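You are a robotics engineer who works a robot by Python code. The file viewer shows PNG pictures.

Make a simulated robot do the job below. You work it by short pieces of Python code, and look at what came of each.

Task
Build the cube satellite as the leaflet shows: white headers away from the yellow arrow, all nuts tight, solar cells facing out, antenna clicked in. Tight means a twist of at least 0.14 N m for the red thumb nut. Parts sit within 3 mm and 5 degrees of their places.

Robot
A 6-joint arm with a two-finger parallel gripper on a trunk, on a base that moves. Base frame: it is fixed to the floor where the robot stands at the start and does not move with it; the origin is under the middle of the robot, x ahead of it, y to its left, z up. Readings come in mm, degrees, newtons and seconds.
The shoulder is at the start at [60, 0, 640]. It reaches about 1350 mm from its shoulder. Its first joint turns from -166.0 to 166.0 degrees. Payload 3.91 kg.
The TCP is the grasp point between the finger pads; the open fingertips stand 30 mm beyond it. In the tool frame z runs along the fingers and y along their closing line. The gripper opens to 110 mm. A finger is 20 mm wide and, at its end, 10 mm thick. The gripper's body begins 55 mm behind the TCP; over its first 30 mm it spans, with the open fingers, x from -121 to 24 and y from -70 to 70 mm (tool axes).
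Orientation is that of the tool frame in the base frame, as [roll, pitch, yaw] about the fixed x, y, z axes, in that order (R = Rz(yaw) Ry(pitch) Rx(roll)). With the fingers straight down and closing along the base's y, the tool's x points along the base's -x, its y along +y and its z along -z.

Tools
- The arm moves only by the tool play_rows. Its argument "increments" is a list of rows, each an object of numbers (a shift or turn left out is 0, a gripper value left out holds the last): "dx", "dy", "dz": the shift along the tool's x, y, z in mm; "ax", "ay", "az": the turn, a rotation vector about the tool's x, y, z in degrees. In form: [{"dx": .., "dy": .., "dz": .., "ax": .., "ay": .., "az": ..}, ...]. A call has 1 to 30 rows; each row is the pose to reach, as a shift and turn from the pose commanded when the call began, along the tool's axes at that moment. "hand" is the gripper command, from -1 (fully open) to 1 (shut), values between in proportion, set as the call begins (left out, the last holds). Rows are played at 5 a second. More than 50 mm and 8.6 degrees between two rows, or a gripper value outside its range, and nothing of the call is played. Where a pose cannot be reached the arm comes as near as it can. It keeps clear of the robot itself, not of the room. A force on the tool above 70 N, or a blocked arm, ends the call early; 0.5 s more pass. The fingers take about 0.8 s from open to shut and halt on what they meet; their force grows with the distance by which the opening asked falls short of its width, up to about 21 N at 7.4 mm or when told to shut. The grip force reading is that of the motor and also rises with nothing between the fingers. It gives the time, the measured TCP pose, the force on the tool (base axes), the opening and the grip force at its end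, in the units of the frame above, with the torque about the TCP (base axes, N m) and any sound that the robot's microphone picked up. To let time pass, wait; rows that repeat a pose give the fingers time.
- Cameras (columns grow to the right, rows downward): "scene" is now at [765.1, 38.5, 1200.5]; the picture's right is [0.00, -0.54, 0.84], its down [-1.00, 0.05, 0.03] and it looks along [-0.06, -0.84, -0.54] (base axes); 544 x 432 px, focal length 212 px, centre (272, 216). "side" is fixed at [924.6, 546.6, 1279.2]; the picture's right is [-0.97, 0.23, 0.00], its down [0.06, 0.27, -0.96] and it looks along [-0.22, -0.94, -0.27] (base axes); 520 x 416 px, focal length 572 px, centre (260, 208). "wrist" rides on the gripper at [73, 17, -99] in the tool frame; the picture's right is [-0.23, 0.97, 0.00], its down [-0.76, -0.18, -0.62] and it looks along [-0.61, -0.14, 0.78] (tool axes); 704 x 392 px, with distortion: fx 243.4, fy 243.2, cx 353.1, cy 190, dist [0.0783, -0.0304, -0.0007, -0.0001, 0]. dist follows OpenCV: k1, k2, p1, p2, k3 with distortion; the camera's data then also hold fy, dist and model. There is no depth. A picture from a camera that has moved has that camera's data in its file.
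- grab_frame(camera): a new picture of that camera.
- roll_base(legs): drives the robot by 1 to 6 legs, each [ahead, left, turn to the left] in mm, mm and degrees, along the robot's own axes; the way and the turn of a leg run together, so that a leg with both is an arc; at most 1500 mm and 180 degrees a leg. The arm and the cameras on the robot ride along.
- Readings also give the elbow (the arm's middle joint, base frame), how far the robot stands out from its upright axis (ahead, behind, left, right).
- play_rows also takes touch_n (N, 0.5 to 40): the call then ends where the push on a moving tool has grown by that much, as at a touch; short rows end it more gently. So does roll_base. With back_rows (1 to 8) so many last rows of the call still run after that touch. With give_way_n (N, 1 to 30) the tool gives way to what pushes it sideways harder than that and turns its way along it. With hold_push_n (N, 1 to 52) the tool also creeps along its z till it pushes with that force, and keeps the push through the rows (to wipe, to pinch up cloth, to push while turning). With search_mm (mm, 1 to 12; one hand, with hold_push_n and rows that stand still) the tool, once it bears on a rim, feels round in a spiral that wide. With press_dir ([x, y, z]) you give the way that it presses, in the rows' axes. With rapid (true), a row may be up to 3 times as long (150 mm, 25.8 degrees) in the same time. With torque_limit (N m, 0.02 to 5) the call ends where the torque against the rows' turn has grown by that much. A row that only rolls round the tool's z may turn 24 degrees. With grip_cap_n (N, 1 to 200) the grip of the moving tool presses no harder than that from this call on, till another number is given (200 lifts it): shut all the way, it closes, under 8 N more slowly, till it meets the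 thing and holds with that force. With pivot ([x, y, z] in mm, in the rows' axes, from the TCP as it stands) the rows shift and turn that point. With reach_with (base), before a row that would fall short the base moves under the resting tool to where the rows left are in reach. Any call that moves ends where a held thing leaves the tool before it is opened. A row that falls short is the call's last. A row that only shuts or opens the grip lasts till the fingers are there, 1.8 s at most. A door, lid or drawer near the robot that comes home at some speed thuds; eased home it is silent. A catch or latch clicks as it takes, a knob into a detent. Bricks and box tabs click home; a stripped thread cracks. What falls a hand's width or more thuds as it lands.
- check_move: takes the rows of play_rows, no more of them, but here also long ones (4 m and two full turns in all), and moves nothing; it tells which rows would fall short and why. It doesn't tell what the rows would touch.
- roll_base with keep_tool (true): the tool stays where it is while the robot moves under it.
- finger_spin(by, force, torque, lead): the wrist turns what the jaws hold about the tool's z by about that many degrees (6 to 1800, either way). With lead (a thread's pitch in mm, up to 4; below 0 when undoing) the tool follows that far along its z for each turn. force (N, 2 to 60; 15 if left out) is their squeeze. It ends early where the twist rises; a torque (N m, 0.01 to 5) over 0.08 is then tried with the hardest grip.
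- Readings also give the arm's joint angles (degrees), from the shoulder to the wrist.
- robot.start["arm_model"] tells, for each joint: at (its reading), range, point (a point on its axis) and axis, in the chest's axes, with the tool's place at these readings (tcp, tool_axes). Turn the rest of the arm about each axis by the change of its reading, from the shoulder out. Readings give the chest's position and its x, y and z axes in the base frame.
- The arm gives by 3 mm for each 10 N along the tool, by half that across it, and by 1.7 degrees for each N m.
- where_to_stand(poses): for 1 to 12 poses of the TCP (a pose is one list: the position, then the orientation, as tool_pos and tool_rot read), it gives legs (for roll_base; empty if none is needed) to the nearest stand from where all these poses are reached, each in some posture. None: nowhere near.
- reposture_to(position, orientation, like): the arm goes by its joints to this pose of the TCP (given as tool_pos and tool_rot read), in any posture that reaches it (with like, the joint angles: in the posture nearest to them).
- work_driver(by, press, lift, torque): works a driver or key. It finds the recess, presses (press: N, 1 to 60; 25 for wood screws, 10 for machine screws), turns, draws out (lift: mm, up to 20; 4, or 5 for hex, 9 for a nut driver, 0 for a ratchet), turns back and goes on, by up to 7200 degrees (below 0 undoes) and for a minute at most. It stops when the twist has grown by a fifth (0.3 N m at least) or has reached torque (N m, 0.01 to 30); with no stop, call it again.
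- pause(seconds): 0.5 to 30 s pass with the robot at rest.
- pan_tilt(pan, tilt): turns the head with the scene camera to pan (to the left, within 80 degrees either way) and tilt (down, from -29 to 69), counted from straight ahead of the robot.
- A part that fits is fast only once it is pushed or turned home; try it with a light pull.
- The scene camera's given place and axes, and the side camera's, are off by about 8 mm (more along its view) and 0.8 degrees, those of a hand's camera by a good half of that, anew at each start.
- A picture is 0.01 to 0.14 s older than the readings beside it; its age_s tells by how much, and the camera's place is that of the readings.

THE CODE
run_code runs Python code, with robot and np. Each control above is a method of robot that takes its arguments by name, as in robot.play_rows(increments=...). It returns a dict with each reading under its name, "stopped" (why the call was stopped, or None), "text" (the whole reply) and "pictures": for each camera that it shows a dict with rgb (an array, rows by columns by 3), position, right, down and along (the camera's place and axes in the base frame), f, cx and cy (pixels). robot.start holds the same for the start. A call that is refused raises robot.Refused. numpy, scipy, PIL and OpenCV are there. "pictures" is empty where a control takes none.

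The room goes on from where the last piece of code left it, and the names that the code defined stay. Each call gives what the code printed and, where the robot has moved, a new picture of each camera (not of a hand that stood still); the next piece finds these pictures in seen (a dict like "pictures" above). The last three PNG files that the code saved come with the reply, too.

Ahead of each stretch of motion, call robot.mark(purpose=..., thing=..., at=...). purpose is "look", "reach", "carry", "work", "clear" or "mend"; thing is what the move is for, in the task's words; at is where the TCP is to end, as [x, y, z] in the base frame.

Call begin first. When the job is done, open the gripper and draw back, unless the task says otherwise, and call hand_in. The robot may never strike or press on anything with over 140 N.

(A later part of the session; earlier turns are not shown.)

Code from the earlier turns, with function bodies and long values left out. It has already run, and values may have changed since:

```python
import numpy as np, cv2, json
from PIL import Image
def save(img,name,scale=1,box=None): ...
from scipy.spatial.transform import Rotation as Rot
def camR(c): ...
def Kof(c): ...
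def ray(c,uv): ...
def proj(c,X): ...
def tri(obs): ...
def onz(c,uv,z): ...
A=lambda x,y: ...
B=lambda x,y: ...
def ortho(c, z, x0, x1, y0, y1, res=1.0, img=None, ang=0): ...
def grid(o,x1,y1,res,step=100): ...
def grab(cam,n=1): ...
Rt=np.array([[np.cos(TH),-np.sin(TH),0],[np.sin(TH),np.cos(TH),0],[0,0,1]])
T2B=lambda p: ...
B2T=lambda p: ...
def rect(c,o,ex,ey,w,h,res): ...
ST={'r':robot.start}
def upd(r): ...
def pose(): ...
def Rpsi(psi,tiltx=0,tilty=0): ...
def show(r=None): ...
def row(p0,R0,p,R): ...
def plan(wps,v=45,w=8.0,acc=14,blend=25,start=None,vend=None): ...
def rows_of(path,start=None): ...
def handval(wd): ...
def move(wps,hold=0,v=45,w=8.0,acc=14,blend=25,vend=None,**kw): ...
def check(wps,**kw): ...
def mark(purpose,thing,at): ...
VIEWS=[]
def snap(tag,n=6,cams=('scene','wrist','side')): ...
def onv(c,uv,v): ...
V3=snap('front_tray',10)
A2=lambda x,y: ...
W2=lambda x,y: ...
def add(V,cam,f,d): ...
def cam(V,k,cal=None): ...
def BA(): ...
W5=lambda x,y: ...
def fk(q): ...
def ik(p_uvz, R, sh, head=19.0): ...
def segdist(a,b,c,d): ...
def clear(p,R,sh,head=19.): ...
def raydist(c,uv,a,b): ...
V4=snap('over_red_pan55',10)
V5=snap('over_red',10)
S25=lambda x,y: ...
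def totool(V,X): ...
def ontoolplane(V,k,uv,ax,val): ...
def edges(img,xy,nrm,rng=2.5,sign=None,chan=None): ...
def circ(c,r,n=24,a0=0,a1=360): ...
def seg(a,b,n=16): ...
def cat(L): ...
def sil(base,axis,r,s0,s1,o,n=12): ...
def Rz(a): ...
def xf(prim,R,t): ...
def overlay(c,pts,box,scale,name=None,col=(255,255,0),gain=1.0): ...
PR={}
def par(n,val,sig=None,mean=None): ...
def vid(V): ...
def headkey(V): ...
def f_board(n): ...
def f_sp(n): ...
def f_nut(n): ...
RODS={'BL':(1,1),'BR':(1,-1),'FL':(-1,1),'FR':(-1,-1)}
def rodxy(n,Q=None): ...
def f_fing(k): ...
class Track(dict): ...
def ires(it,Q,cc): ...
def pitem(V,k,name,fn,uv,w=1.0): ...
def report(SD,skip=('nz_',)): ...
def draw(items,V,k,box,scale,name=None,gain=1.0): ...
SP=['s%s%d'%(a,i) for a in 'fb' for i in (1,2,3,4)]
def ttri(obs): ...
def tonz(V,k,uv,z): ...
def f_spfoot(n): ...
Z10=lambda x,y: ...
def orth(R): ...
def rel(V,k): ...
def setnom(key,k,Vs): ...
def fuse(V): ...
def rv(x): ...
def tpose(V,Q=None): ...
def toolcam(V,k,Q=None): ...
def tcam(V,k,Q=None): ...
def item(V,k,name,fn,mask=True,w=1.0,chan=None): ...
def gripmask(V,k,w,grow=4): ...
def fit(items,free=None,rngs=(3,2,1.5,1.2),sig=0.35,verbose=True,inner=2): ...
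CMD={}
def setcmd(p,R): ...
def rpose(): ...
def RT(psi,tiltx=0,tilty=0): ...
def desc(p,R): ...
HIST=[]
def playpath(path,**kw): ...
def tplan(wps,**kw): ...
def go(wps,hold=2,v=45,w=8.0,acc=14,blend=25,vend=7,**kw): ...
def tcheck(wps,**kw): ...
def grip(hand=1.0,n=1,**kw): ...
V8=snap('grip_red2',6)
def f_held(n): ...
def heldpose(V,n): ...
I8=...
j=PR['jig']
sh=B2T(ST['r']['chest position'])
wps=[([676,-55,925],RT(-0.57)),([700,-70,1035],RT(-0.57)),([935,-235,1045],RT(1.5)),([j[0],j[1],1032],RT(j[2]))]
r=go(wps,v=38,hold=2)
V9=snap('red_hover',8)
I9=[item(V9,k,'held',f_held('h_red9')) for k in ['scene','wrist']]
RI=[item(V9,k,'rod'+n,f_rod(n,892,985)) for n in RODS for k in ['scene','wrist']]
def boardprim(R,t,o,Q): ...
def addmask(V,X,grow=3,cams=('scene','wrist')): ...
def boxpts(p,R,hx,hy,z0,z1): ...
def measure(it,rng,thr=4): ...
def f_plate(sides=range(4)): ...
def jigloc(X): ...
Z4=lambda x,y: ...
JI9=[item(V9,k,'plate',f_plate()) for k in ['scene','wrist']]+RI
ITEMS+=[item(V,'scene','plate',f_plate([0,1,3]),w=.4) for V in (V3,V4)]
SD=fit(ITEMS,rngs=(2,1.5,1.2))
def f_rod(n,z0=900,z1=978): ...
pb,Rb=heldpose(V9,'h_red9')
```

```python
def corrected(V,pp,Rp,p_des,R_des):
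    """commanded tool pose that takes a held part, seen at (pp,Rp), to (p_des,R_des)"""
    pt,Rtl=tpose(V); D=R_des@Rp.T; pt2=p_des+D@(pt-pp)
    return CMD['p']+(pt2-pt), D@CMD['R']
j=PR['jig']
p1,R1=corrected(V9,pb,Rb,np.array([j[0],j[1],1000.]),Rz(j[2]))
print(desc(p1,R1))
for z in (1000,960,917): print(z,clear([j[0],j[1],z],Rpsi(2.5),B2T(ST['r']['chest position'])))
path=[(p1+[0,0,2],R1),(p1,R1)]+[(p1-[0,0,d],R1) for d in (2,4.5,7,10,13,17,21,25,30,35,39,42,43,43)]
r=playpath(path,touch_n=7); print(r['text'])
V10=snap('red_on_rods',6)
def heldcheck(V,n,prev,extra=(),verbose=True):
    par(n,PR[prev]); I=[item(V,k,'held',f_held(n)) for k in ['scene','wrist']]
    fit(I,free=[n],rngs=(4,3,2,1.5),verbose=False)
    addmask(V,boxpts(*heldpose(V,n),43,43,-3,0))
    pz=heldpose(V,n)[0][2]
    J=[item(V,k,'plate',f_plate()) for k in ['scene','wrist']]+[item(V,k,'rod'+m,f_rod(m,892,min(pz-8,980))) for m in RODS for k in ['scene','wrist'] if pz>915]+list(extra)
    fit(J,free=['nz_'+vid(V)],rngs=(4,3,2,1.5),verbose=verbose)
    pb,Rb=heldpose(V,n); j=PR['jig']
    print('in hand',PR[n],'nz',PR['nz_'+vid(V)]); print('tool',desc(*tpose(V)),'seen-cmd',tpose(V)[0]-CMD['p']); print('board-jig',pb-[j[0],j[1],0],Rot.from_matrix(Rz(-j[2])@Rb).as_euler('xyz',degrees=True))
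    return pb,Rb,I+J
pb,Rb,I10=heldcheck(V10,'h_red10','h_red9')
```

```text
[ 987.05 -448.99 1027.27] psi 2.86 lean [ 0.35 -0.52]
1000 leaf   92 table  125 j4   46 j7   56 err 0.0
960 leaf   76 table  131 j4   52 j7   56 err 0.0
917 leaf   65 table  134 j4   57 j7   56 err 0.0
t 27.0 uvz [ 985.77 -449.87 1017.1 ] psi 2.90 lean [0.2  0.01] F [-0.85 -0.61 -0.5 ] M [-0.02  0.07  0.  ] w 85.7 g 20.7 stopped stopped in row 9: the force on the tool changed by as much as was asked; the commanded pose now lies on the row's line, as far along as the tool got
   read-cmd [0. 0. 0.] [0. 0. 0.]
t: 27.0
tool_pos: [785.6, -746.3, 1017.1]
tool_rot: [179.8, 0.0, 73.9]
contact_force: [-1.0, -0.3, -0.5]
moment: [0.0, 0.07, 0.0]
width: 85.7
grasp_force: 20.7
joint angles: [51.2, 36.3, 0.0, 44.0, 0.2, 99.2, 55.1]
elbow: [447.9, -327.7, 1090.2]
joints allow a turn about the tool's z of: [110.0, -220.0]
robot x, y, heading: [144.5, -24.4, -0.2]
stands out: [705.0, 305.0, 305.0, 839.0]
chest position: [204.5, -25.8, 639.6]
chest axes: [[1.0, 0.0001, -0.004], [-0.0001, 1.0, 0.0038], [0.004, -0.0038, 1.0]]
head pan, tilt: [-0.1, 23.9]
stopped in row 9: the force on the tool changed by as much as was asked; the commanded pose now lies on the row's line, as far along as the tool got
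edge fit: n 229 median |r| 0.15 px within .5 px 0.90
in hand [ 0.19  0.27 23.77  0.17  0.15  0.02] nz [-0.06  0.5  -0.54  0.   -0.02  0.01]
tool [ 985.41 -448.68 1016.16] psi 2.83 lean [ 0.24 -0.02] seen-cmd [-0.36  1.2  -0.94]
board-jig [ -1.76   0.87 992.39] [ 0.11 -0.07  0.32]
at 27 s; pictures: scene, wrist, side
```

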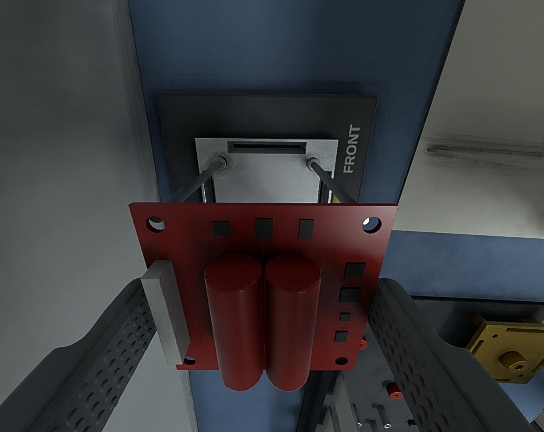

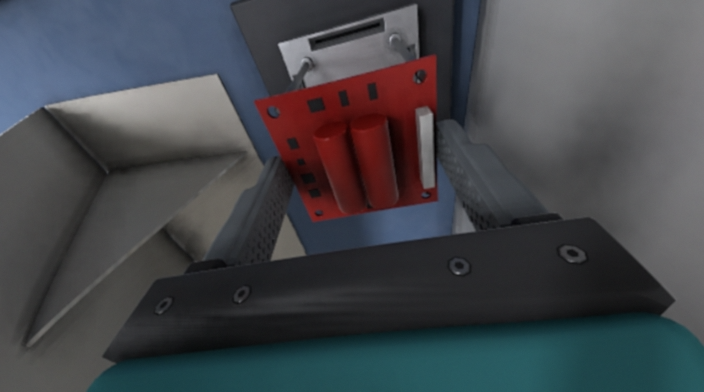

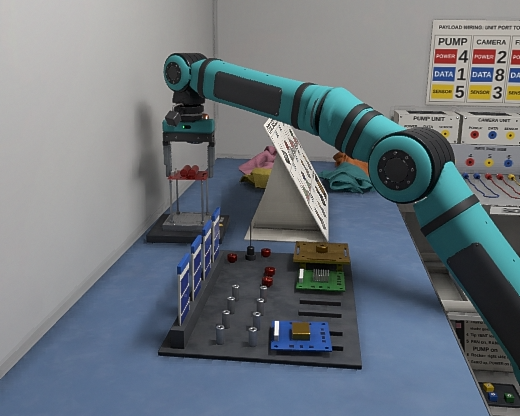

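```python
def crop(V,k,X,half,scale,pts=None,gain=1.3):
    c=tcam(V,k); q=proj(c,X); H,W=c['rgb'].shape[:2]
    x0=int(np.clip(q[0]-half,0,W-2*half)); y0=int(np.clip(q[1]-half,0,H-2*half))
    return overlay(c,[] if pts is None else proj(c,pts),(x0,y0,x0+2*half,y0+2*half),scale,gain=gain)
tips=np.array([[*rodxy(n),991] for n in RODS])
rows=[np.hstack([crop(V10,k,t,16,11,tips) for t in tips]) for k in ['scene','wrist']]
rows.append(np.hstack([crop(V4,'scene',t-[0,0,5],8,22,tips) for t in tips]))
Image.fromarray(np.vstack(rows)).save('a.png')
for V in VIEWS[5:]:
    r=V['r']; a,b,_=fk(np.array(r['joint angles'])); C=np.array(r['chest axes']).T
    print(V['tag'],r['joint angles'],'seen-fk',tpose(V)[0]-B2T(C@a+r['chest position']))
```

```text
over_red [28.7, -10.7, 0.0, 100.8, 0.1, 89.9, 80.3] seen-fk [ 2.25  2.66 -3.53]
pre_red [30.9, -9.7, 0.0, 115.1, -0.1, 74.5, 78.5] seen-fk [ 2.04  2.79 -3.2 ]
grip_red [30.7, -9.3, 0.0, 118.0, -0.1, 71.3, 78.8] seen-fk [ 1.59  2.9  -2.12]
grip_red2 [30.9, -9.2, 0.0, 118.0, 0.1, 71.1, 78.7] seen-fk [ 1.86  2.53 -3.13]
red_hover [51.2, 37.8, 0.0, 40.1, 0.4, 102.3, 55.7] seen-fk [ 3.41  1.37 -2.89]
red_on_rods [51.2, 36.3, 0.0, 44.0, 0.2, 99.2, 55.1] seen-fk [ 4.3   1.94 -3.66]
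at 27 s; pictures: a.png
```

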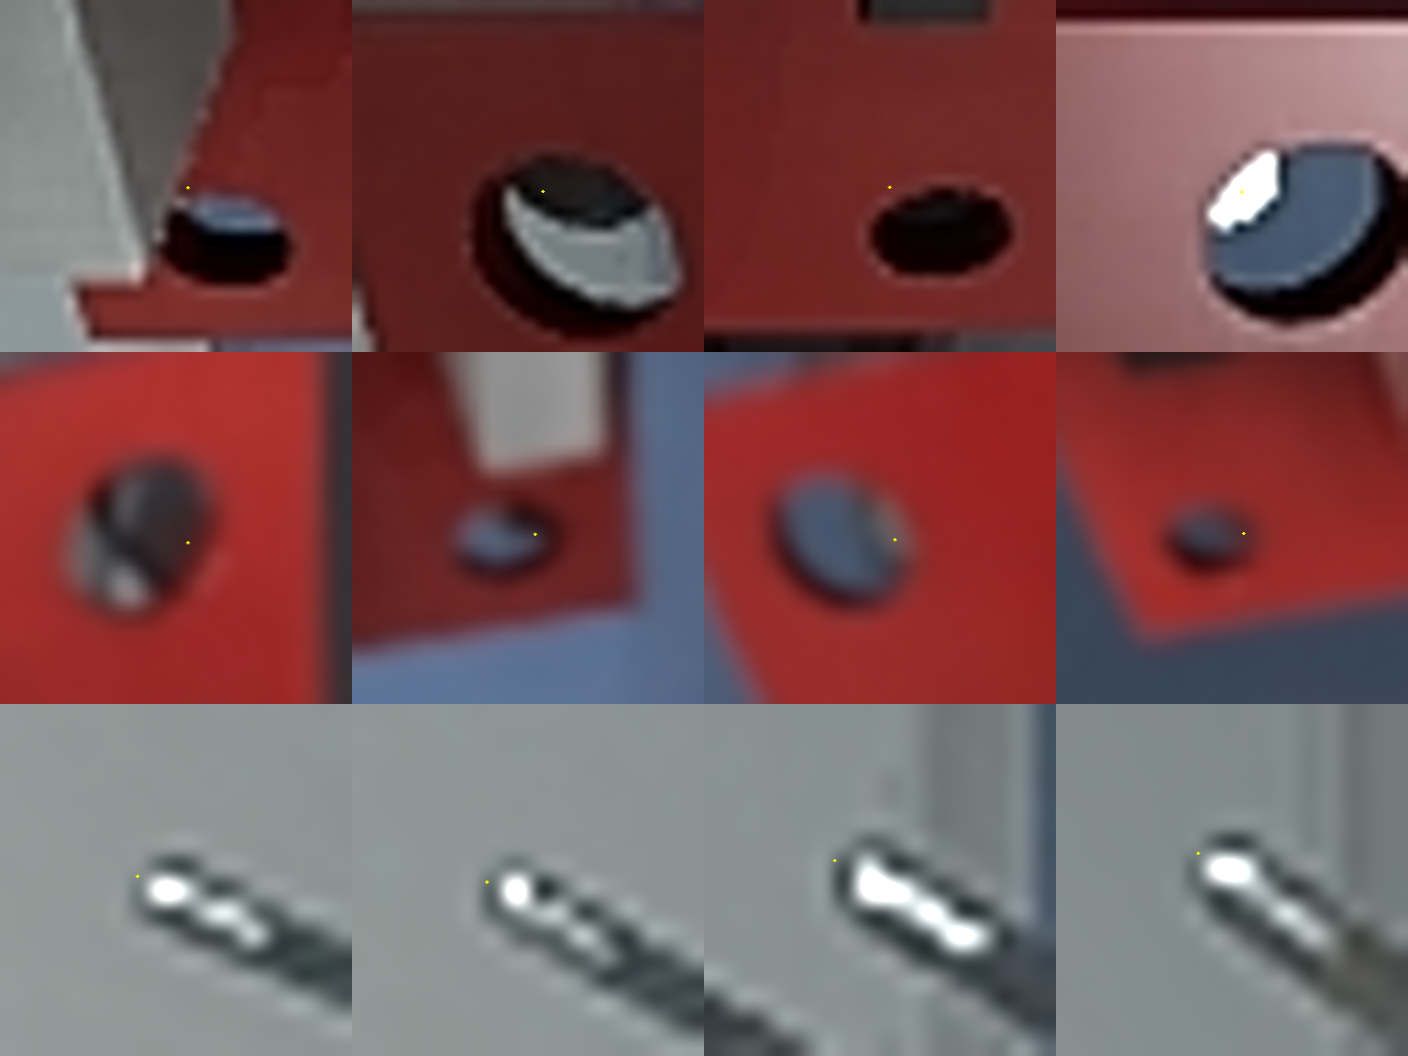

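```python
import re
def playpath(path,quiet=False,**kw):
    while path:
        part=path[:30]; path=path[30:]; c0=(CMD['p'].copy(),CMD['R'].copy())
        r=upd(robot.play_rows(increments=[row(CMD['p'],CMD['R'],p,R) for p,R in part],**kw))
        if r['stopped']:
            m=re.search(r'row (\d+)',r['stopped']); n=int(m.group(1)) if m else len(part)
            pts=[c0]+part[:n]; pm,Rm=rpose(); best=None
            for (a,Ra),(b,Rb_) in zip(pts[:-1],pts[1:]):
                dr=Rot.from_matrix(Rb_@Ra.T).as_rotvec()
                for s in np.linspace(0,1,41):
                    q=a+s*(b-a); Rq=Rot.from_rotvec(dr*s).as_matrix()@Ra
                    d=np.sum((q-pm)**2)+(Rot.from_matrix(Rq@Rm.T).magnitude()*100)**2
                    if best is None or d<best[0]: best=(d,q,Rq)
            setcmd(best[1],best[2]); break
        setcmd(*part[-1])
    p,R=rpose(); HIST.append((CMD['p'].copy(),CMD['R'].copy(),p,R))
    if not quiet: show(r); print('   read-cmd',p-CMD['p'],Rot.from_matrix(R@CMD['R'].T).as_rotvec(degrees=True),'mean F',B2T(r['mean force']) if 'mean force' in r else None)
    return r
setcmd([p1[0],p1[1],1016.2],R1)
p2,R2=corrected(V10,pb,Rb,np.array([j[0],j[1],pb[2]+0.3]),Rz(j[2]+0.1))
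print(p2-CMD['p'])
r=playpath([(p2,R2)]*3)
V11=snap('red_tips',6)
pb,Rb,I11=heldcheck(V11,'h_red11','h_red10')
rows=[np.hstack([crop(V11,k,t,16,11,tips) for t in tips]) for k in ['scene','wrist']]
Image.fromarray(np.vstack(rows)).save('a.png')
```

```text
[ 1.78 -0.82  0.3 ]
t 27.6 uvz [ 987.03 -449.23 1016.9 ] psi 2.80 lean [ 0.22 -0.39] F [ 0.4   0.67 -0.9 ] M [-0.02  0.03  0.02] w 85.7 g 20.8 stopped None
   read-cmd [-1.81  0.58  0.4 ] [0.25 0.06 0.16] mean F [-0.38  0.08 -0.99]
edge fit: n 234 median |r| 0.19 px within .5 px 0.86
in hand [ 0.22  0.29 23.75  0.19  0.1   0.05] nz [ 0.26 -0.39 -0.54 -0.03 -0.04  0.01]
tool [ 986.82 -449.98 1015.94] psi 2.79 lean [ 0.26 -0.51] seen-cmd [-2.02 -0.17 -0.56]
board-jig [ -0.33  -0.61 992.19] [-0.43 -0.05  0.26]
at 28 s; pictures: scene, wrist, side, a.png
```

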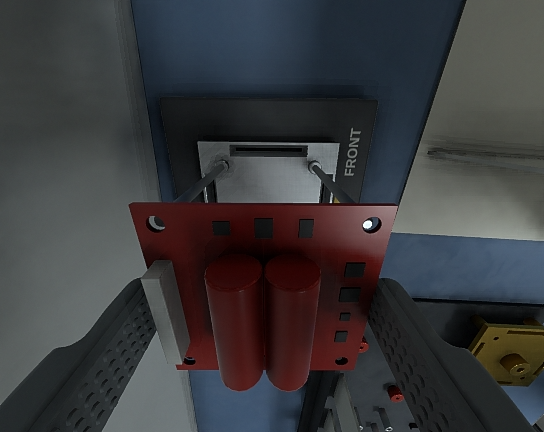

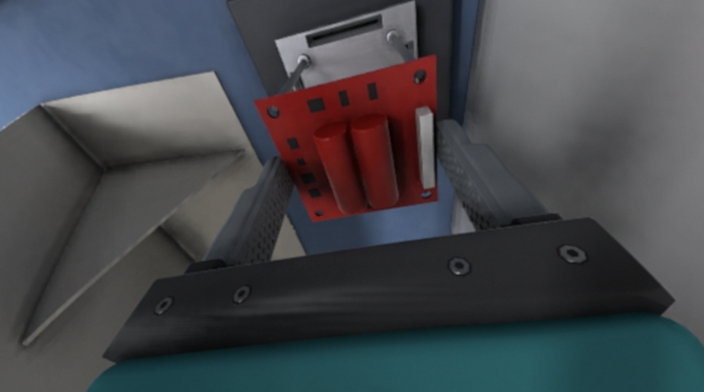

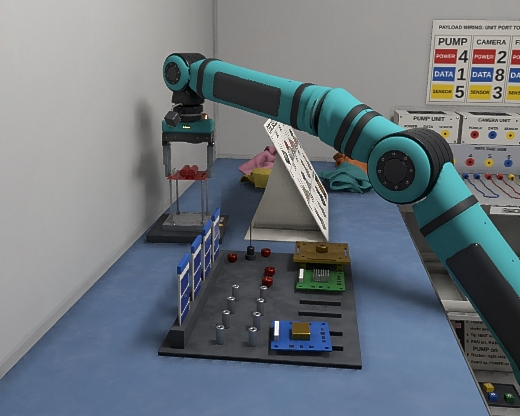

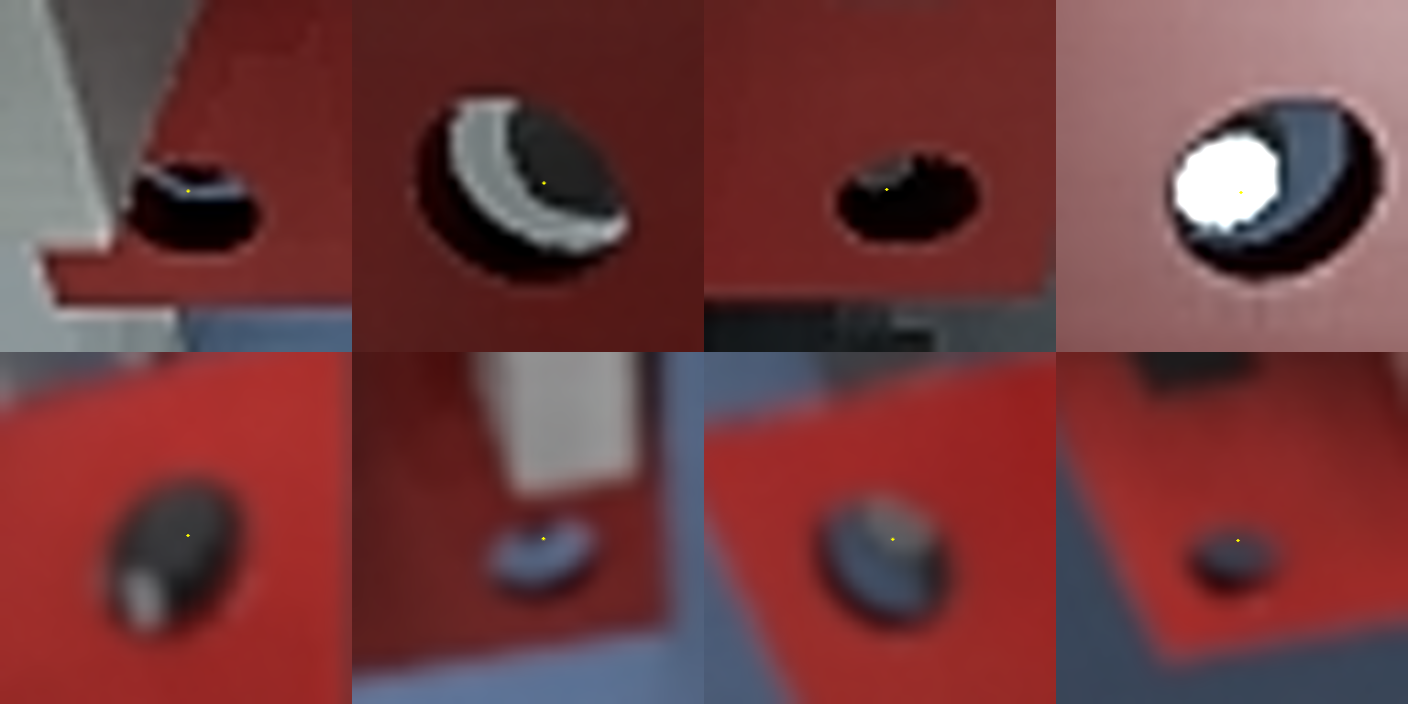

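```python
p3,R3=corrected(V11,pb,Rb,np.array([j[0],j[1]-0.2,pb[2]]),Rz(j[2]+0.1)@Rot.from_euler('x',-0.2,degrees=True).as_matrix())
path=[(p3-[0,0,d],R3) for d in (1,2.5,4.5,7,10,14,18,23,28,33,38,43,48,53,58,63,67,69,70,70)]
r=playpath(path,touch_n=12); print(r['text'])
V12=snap('red_half',6)
pb,Rb,I12=heldcheck(V12,'h_red12','h_red11')
```

```text
t 32.0 uvz [ 987.86 -450.11  947.4 ] psi 2.30 lean [-0.   0.1] F [-1.48 -0.3  -0.4 ] M [0.01 0.08 0.02] w 85.7 g 20.9 stopped None
   read-cmd [-1.33 -0.61  0.9 ] [ 0.51  0.22 -0.18] mean F None
t: 32.0
tool_pos: [787.5, -747.2, 947.4]
tool_rot: [-180.0, -0.1, 73.3]
contact_force: [-1.5, 0.2, -0.4]
moment: [0.03, 0.07, 0.02]
width: 85.7
grasp_force: 20.9
joint angles: [51.1, 35.0, 0.0, 53.7, 0.1, 91.0, 55.5]
elbow: [439.5, -317.8, 1096.7]
joints allow a turn about the tool's z of: [110.0, -220.0]
robot x, y, heading: [144.5, -24.3, -0.2]
stands out: [705.0, 305.0, 305.0, 841.0]
chest position: [204.4, -25.8, 639.6]
chest axes: [[1.0, 0.0002, -0.0039], [-0.0001, 1.0, 0.0038], [0.0039, -0.0038, 1.0]]
head pan, tilt: [-0.1, 23.9]
edge fit: n 130 median |r| 0.31 px within .5 px 0.71
in hand [ 0.21  0.22 23.82  0.11  0.31 -0.02] nz [ 0.27 -0.   -0.95 -0.01 -0.01  0.03]
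tool [ 987.9  -449.64  945.41] psi 2.36 lean [0.04 0.09] seen-cmd [-1.29 -0.14 -1.09]
board-jig [  0.6   -0.03 921.59] [ 0.4   0.06 -0.1 ]
at 32 s; pictures: scene, wrist, side
```

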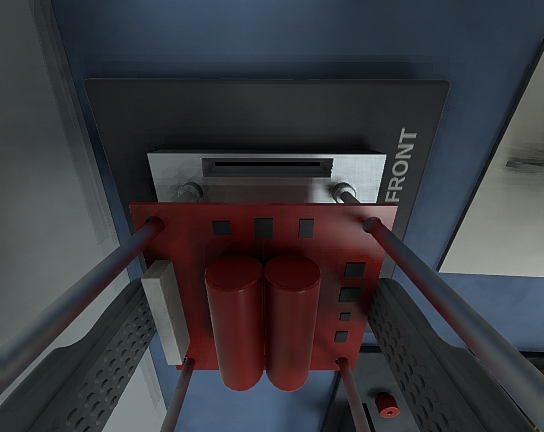

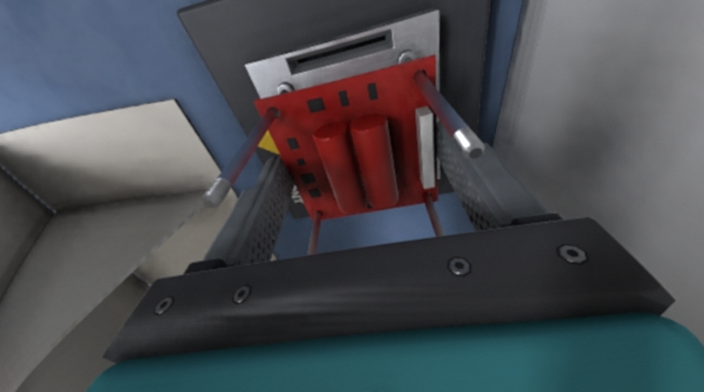

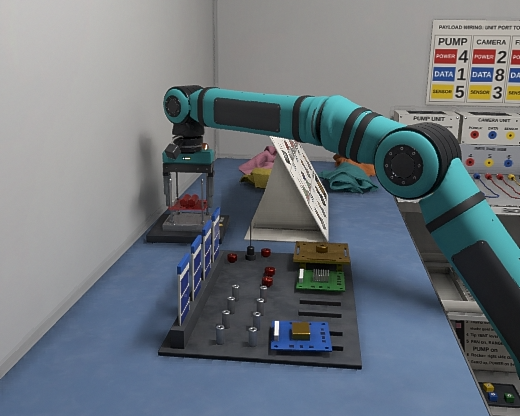

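```python
p0,R0=CMD['p'].copy()+[-0.4,0,0],CMD['R'].copy()
path=[(p0-[0,0,d],R0) for d in (3,7,12,17,21,24,26,27.5,29,30,31,32,33)]
r=playpath(path,touch_n=5); print(r['text'])
V13=snap('red_down',6)
pb,Rb,I13=heldcheck(V13,'h_red13','h_red12')
```

```text
t 34.8 uvz [ 987.76 -449.51  919.4 ] psi 2.30 lean [ 0.  -0.1] F [-0.32  0.63  0.4 ] M [-0.06  0.01  0.01] w 85.7 g 20.9 stopped stopped in row 11: the force on the tool changed by as much as was asked; the commanded pose now lies on the row's line, as far along as the tool got
   read-cmd [-1.03 -0.01 -0.01] [ 0.31  0.21 -0.18] mean F None
t: 34.8
tool_pos: [787.6, -746.6, 919.4]
tool_rot: [180.0, 0.1, 73.3]
contact_force: [-0.1, 0.7, 0.4]
moment: [-0.05, 0.03, 0.01]
width: 85.7
grasp_force: 20.9
joint angles: [51.1, 34.7, 0.0, 57.1, 0.0, 87.9, 55.6]
elbow: [440.4, -315.2, 1101.8]
joints allow a turn about the tool's z of: [110.0, -220.0]
robot x, y, heading: [144.5, -24.3, -0.2]
stands out: [705.0, 305.0, 305.0, 841.0]
chest position: [204.5, -25.8, 639.6]
chest axes: [[1.0, 0.0002, -0.004], [-0.0001, 1.0, 0.0038], [0.004, -0.0038, 1.0]]
head pan, tilt: [-0.1, 23.9]
stopped in row 11: the force on the tool changed by as much as was asked; the commanded pose now lies on the row's line, as far along as the tool got
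edge fit: n 154 median |r| 0.21 px within .5 px 0.68
in hand [ 0.25  0.18 23.79  0.01  0.35  0.03] nz [ 0.14 -0.27 -0.62  0.05 -0.02  0.03]
tool [ 987.8  -449.93  918.41] psi 2.35 lean [0.02 0.  ] seen-cmd [-1.   -0.44 -1.  ]
board-jig [  0.45  -0.32 894.62] [ 0.35 -0.01 -0.17]
at 35 s; pictures: scene, wrist, side
```

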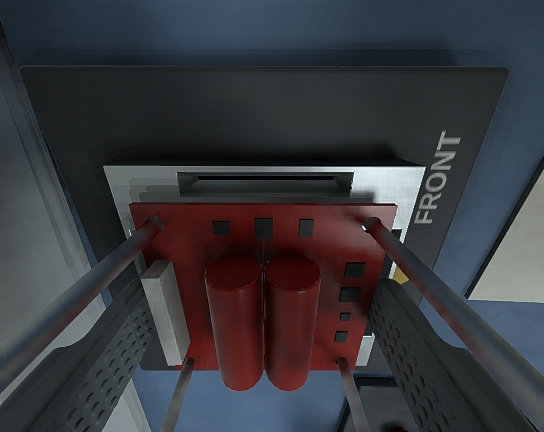

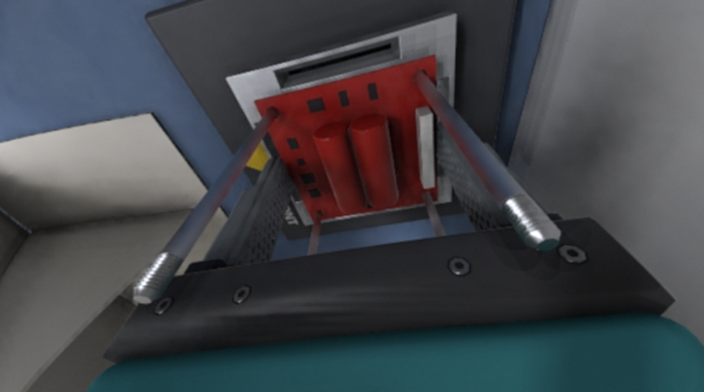

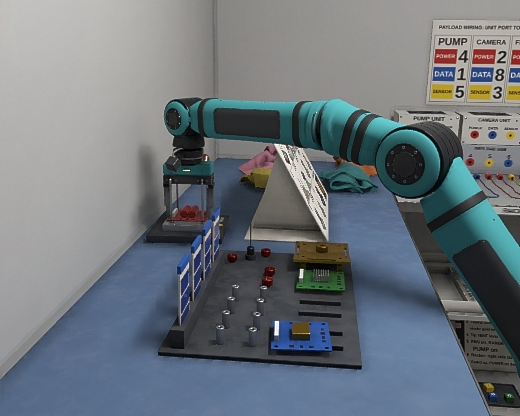

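```python
mark('clear','red board',[j[0],j[1],1035])
r=grip(handval(96))
V14=snap('red_rel',8)
def f_onjig(n):
    return lambda Q,o,V:boardprim(Rz(Q[n][2])@rv([Q[n][4],Q[n][5],0]),np.array([Q[n][0],Q[n][1],Q[n][3]]),o,Q)
par('redj',[pb[0],pb[1],j[2],pb[2],0,0])
I14=[item(V14,k,'held',f_onjig('redj')) for k in ['scene','wrist']]
addmask(V14,boxpts(pb,Rb,43,43,-3,0))
def f_plate2(Q,o,V):
    hp,zp,g0,g1,gl=Q['pl']; j=Q['jig']; L=[]
    for i in range(4): L+=[xf(seg([hp,-52,0],[hp,52,0],30),Rz(90*i),0)]
    return xf(cat(L),Rz(j[2]),np.array([j[0],j[1],zp]))
I14+=[item(V14,k,'plate',f_plate2) for k in ['scene','wrist']]
def f_rod2(n,z0,z1): return lambda Q,o,V:sil([*(rodxy(n,Q)+Q['d'+n]),0],[0,0,1],Q['rr'][0],z0,z1,o,24)
for n in RODS: par('d'+n,[0,0],[.15,.15])
I14+=[item(V14,k,'held_rod',f_rod2(n,900,978 if (k=='wrist')==(n[1]=='L') else 925),mask=False) for k in ['scene','wrist'] for n in RODS]
report(fit(I14,free=['redj','nz_red_rel','rr']+['d'+n for n in RODS],rngs=(4,3,2,1.5)),('xx',))
print('tool',desc(*tpose(V14)))
c=tcam(V14,'wrist')
pts=np.vstack([circ([*rodxy(n),z],r_,16)[0] for n in ('BL','FL') for z,r_ in [(990,1.5),(988,2.5),(980,2.5)]])
Image.fromarray(np.hstack([crop(V14,'wrist',[*rodxy(n),985],40,9,pts) for n in ('FL','BL')])).save('a.png')
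draw(I14,V14,'scene',(0,100,544,432),2.6,'b.png',1.4)
for q in [(206,276),(262,276),(320,276),(239,390),(288,390)]: print('battery',jigloc(tonz(V14,'scene',q,PR['redj'][3]+9)))
```

```text
t 35.3 uvz [ 987.76 -449.19  919.5 ] psi 2.30 lean [0.4  0.02] F [-0.68 -1.4   1.  ] M [0.03 0.01 0.  ] w 96.1 g 0.1 stopped None
   read-cmd [-1.03  0.3   0.09] [ 0.43 -0.18 -0.18] mean F [ 0.17 -0.14 -0.09]
edge fit: n 619 median |r| 0.22 px within .5 px 0.81
  rr [2.43] +- [0.01]
  redj [987.99, -449.45, 2.34, 894.59, 0.32, 0.06] +- [0.04, 0.04, 0.04, 0.04, 0.05, 0.07]
  nz_red_rel [0.26, -0.01, -0.34, 0.04, -0.05, 0.04] +- [0.04, 0.03, 0.03, 0.03, 0.03, 0.02]
  dBL [0.09, -0.35] +- [0.04, 0.05]
  dBR [0.06, -0.16] +- [0.05, 0.04]
  dFL [0.09, -0.21] +- [0.04, 0.05]
  dFR [-0.08, -0.02] +- [0.05, 0.04]
tool [ 987.73 -449.24  918.65] psi 2.34 lean [0.44 0.04]
battery [ 18.91 -21.29 903.59]
battery [  0.82 -21.38 903.59]
battery [-17.88 -21.47 903.59]
battery [ 12.27  43.25 903.59]
battery [ -9.73  43.07 903.59]
at 35 s; pictures: scene, wrist, side, a.png, b.png
```

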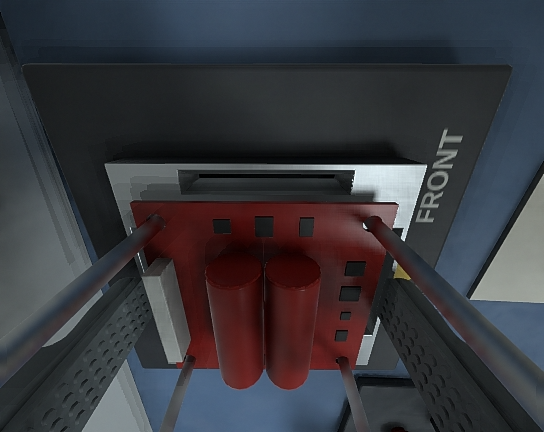

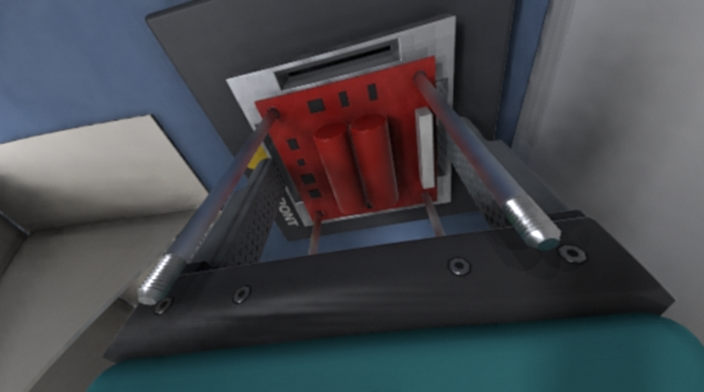

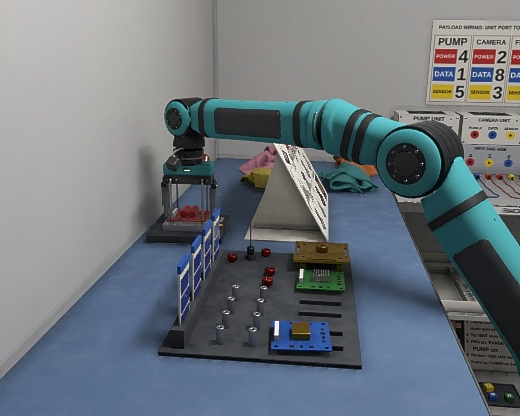

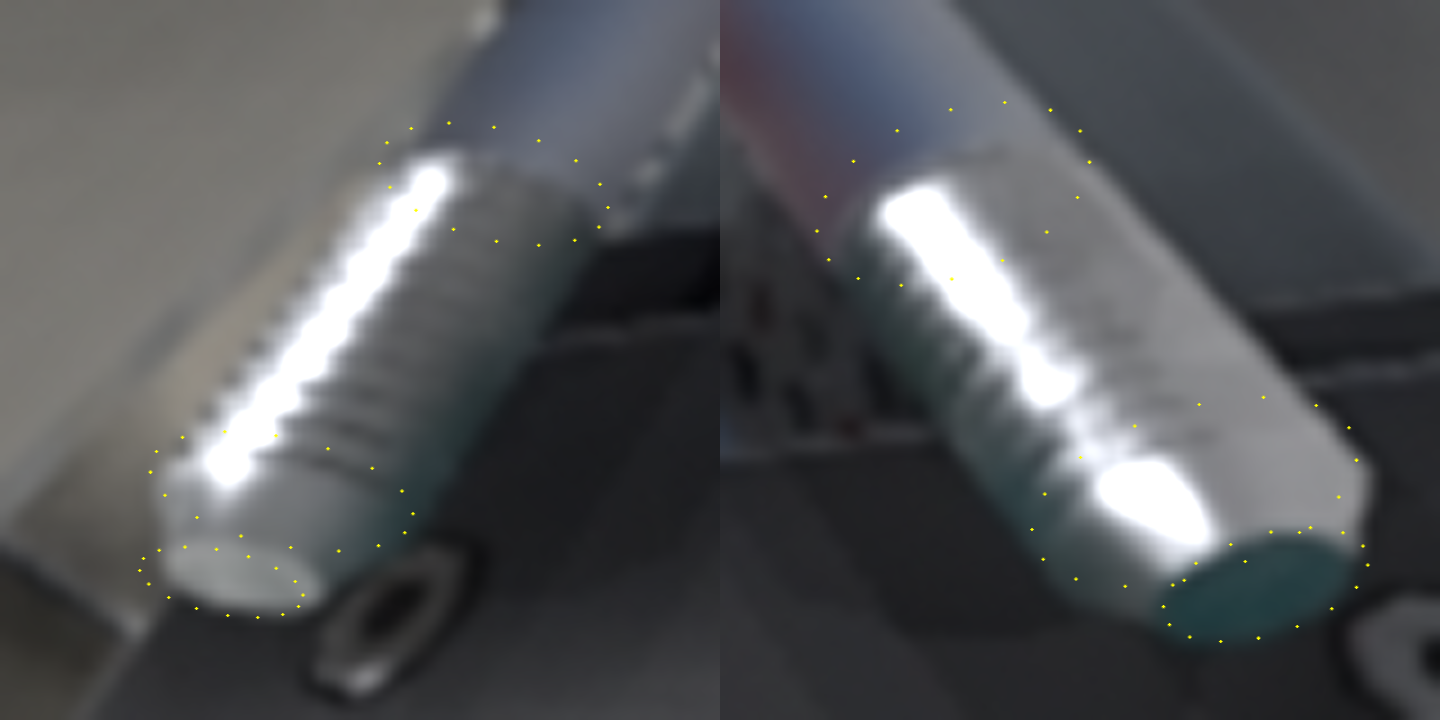

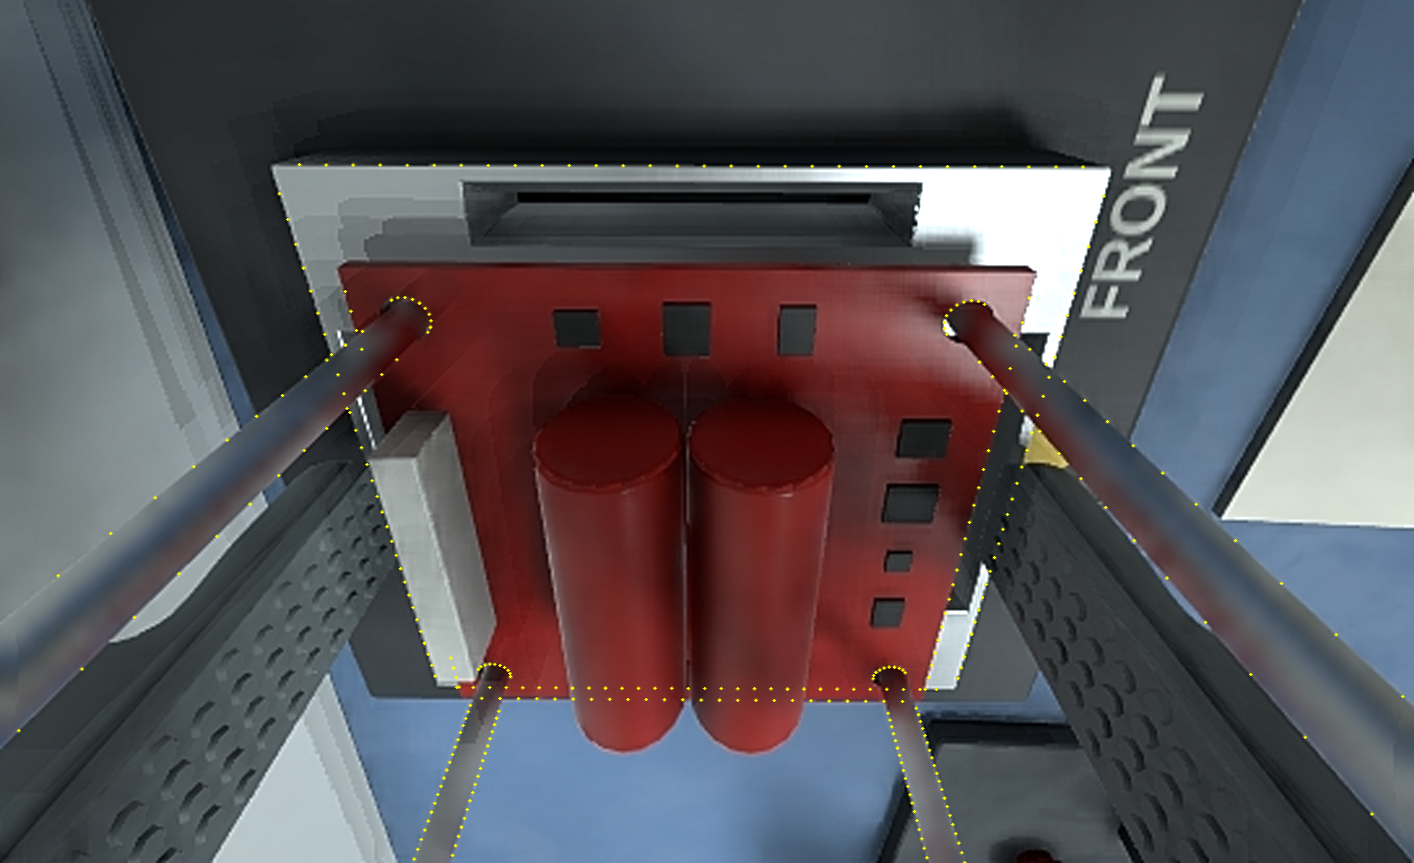

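```python
PR['rr'][:]=2.45
for n in RODS: PR['d'+n][:]=0
SPTOP=PR['spd'][0]
print('panel top',ttri([(V4,'scene',A2(376,832)),(V3,'scene',A2(353,638)),(V5,'wrist',(400+1070/5,90+408/5))]))
G_SP=np.array([-2.5,0,16.])
def sp_grasp(n,th,psi=0.):
    R=RT(psi,0,-th); return np.array([*PR[n],PR['spd'][0]])-R@G_SP,R
pg,Rg=sp_grasp('sb4',20)
print(pg)
sh=B2T(ST['r']['chest position'])
for n,th in [('FR',20),('BR',20),('FL',26),('BL',26)]:
    R=RT(2.5,0,-th)
    for zt in (920.6,1022): print(n,zt,clear(np.array([*rodxy(n),zt])-R@G_SP,Rt@R,sh))
p0,R0=CMD['p'].copy(),CMD['R'].copy()
wps=[([p0[0],p0[1],1052],R0),([905,-260,1058],RT(1,0,-10)),([pg[0]-8,pg[1]-5,1040],Rg),(pg+[0,0,14],Rg)]
path=tplan(wps,v=40,blend=22,vend=7)
for p,R in path: print(np.round(p,1),clear(p,Rt@R,sh))
```

```text
panel top (array([ 883.48, -140.97,  979.44]), [array([-0.4,  0.2]), array([-0.3, -0.2]), array([-1.2, -0.3])])
[825.15 -70.69 898.55]
FR 920.6 leaf   80 table  166 j4   67 j7   60 err 0.0
FR 1022 leaf  127 table  161 j4   55 j7   57 err 0.0
BR 920.6 leaf  109 table  123 j4   55 j7   61 err 0.0
BR 1022 leaf  131 table  107 j4   39 j7   57 err 0.0
FL 920.6 leaf  148 table  185 j4   76 j7   68 err 0.0
FL 1022 leaf  179 table  185 j4   65 j7   64 err 0.0
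BL 920.6 leaf  176 table  147 j4   65 j7   69 err 0.0
BL 1022 leaf  197 table  141 j4   53 j7   64 err 0.0
[ 988.8 -449.5  927.5] leaf   68 table  133 j4   56 j7   56 err 0.0
[ 988.8 -449.5  949.4] leaf   74 table  132 j4   53 j7   56 err 0.0
[ 988.8 -449.5  984.9] leaf   87 table  128 j4   48 j7   56 err 0.0
[ 988.8 -449.5 1024.6] leaf  103 table  120 j4   41 j7   56 err 0.0
[ 983.3 -437.2 1051.3] leaf  125 table  123 j4   40 j7   56 err 0.0
[ 967.7 -401.8 1053.5] leaf  154 table  150 j4   49 j7   58 err 0.0
[ 951.6 -365.4 1054.7] leaf  180 table  172 j4   56 j7   60 err 0.0
[ 935.5 -329.  1055.8] leaf  205 table  190 j4   63 j7   63 err 0.0
[ 919.4 -292.6 1057. ] leaf  231 table  206 j4   68 j7   66 err 0.0
[ 903.1 -256.3 1057.2] leaf  257 table  220 j4   73 j7   69 err 0.0
[ 886.1 -220.4 1054.1] leaf  285 table  234 j4   78 j7   72 err 0.0
[ 869.  -184.5 1050.6] leaf  316 table  246 j4   82 j7   75 err 0.0
[ 851.9 -148.7 1047.1] leaf  350 table  256 j4   86 j7   79 err 0.0
[ 834.9 -112.9 1043.6] leaf  386 table  266 j4   89 j7   83 err 0.0
[ 820.2  -81.2 1035.7] leaf  418 table  273 j4   92 j7   87 err 0.0
[ 819.5  -74.2 1003.1] leaf  418 table  273 j4   96 j7   89 err 0.0
[821.5 -73.  971.1] leaf  415 table  271 j4   99 j7   90 err 0.0
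[823.  -72.  946.1] leaf  413 table  269 j4  101 j7   91 err 0.0
[824.2 -71.3 928. ] leaf  414 table  268 j4  102 j7   92 err 0.0
[824.9 -70.9 916.8] leaf  414 table  267 j4  103 j7   92 err 0.0
[825.1 -70.7 912.5] leaf  414 table  266 j4  103 j7   93 err 0.0
at 35 s; pictures: none, as the robot has not moved
```

```python
save(V4['scene']['rgb'],'a.png',6,(315,180,410,432))
save(V5['wrist']['rgb'],'b.png',7,(530,0,704,210))
save(V3['scene']['rgb'],'c.png',6,(240,220,330,432))
```

```text
at 35 s; pictures: a.png, b.png, c.png
```

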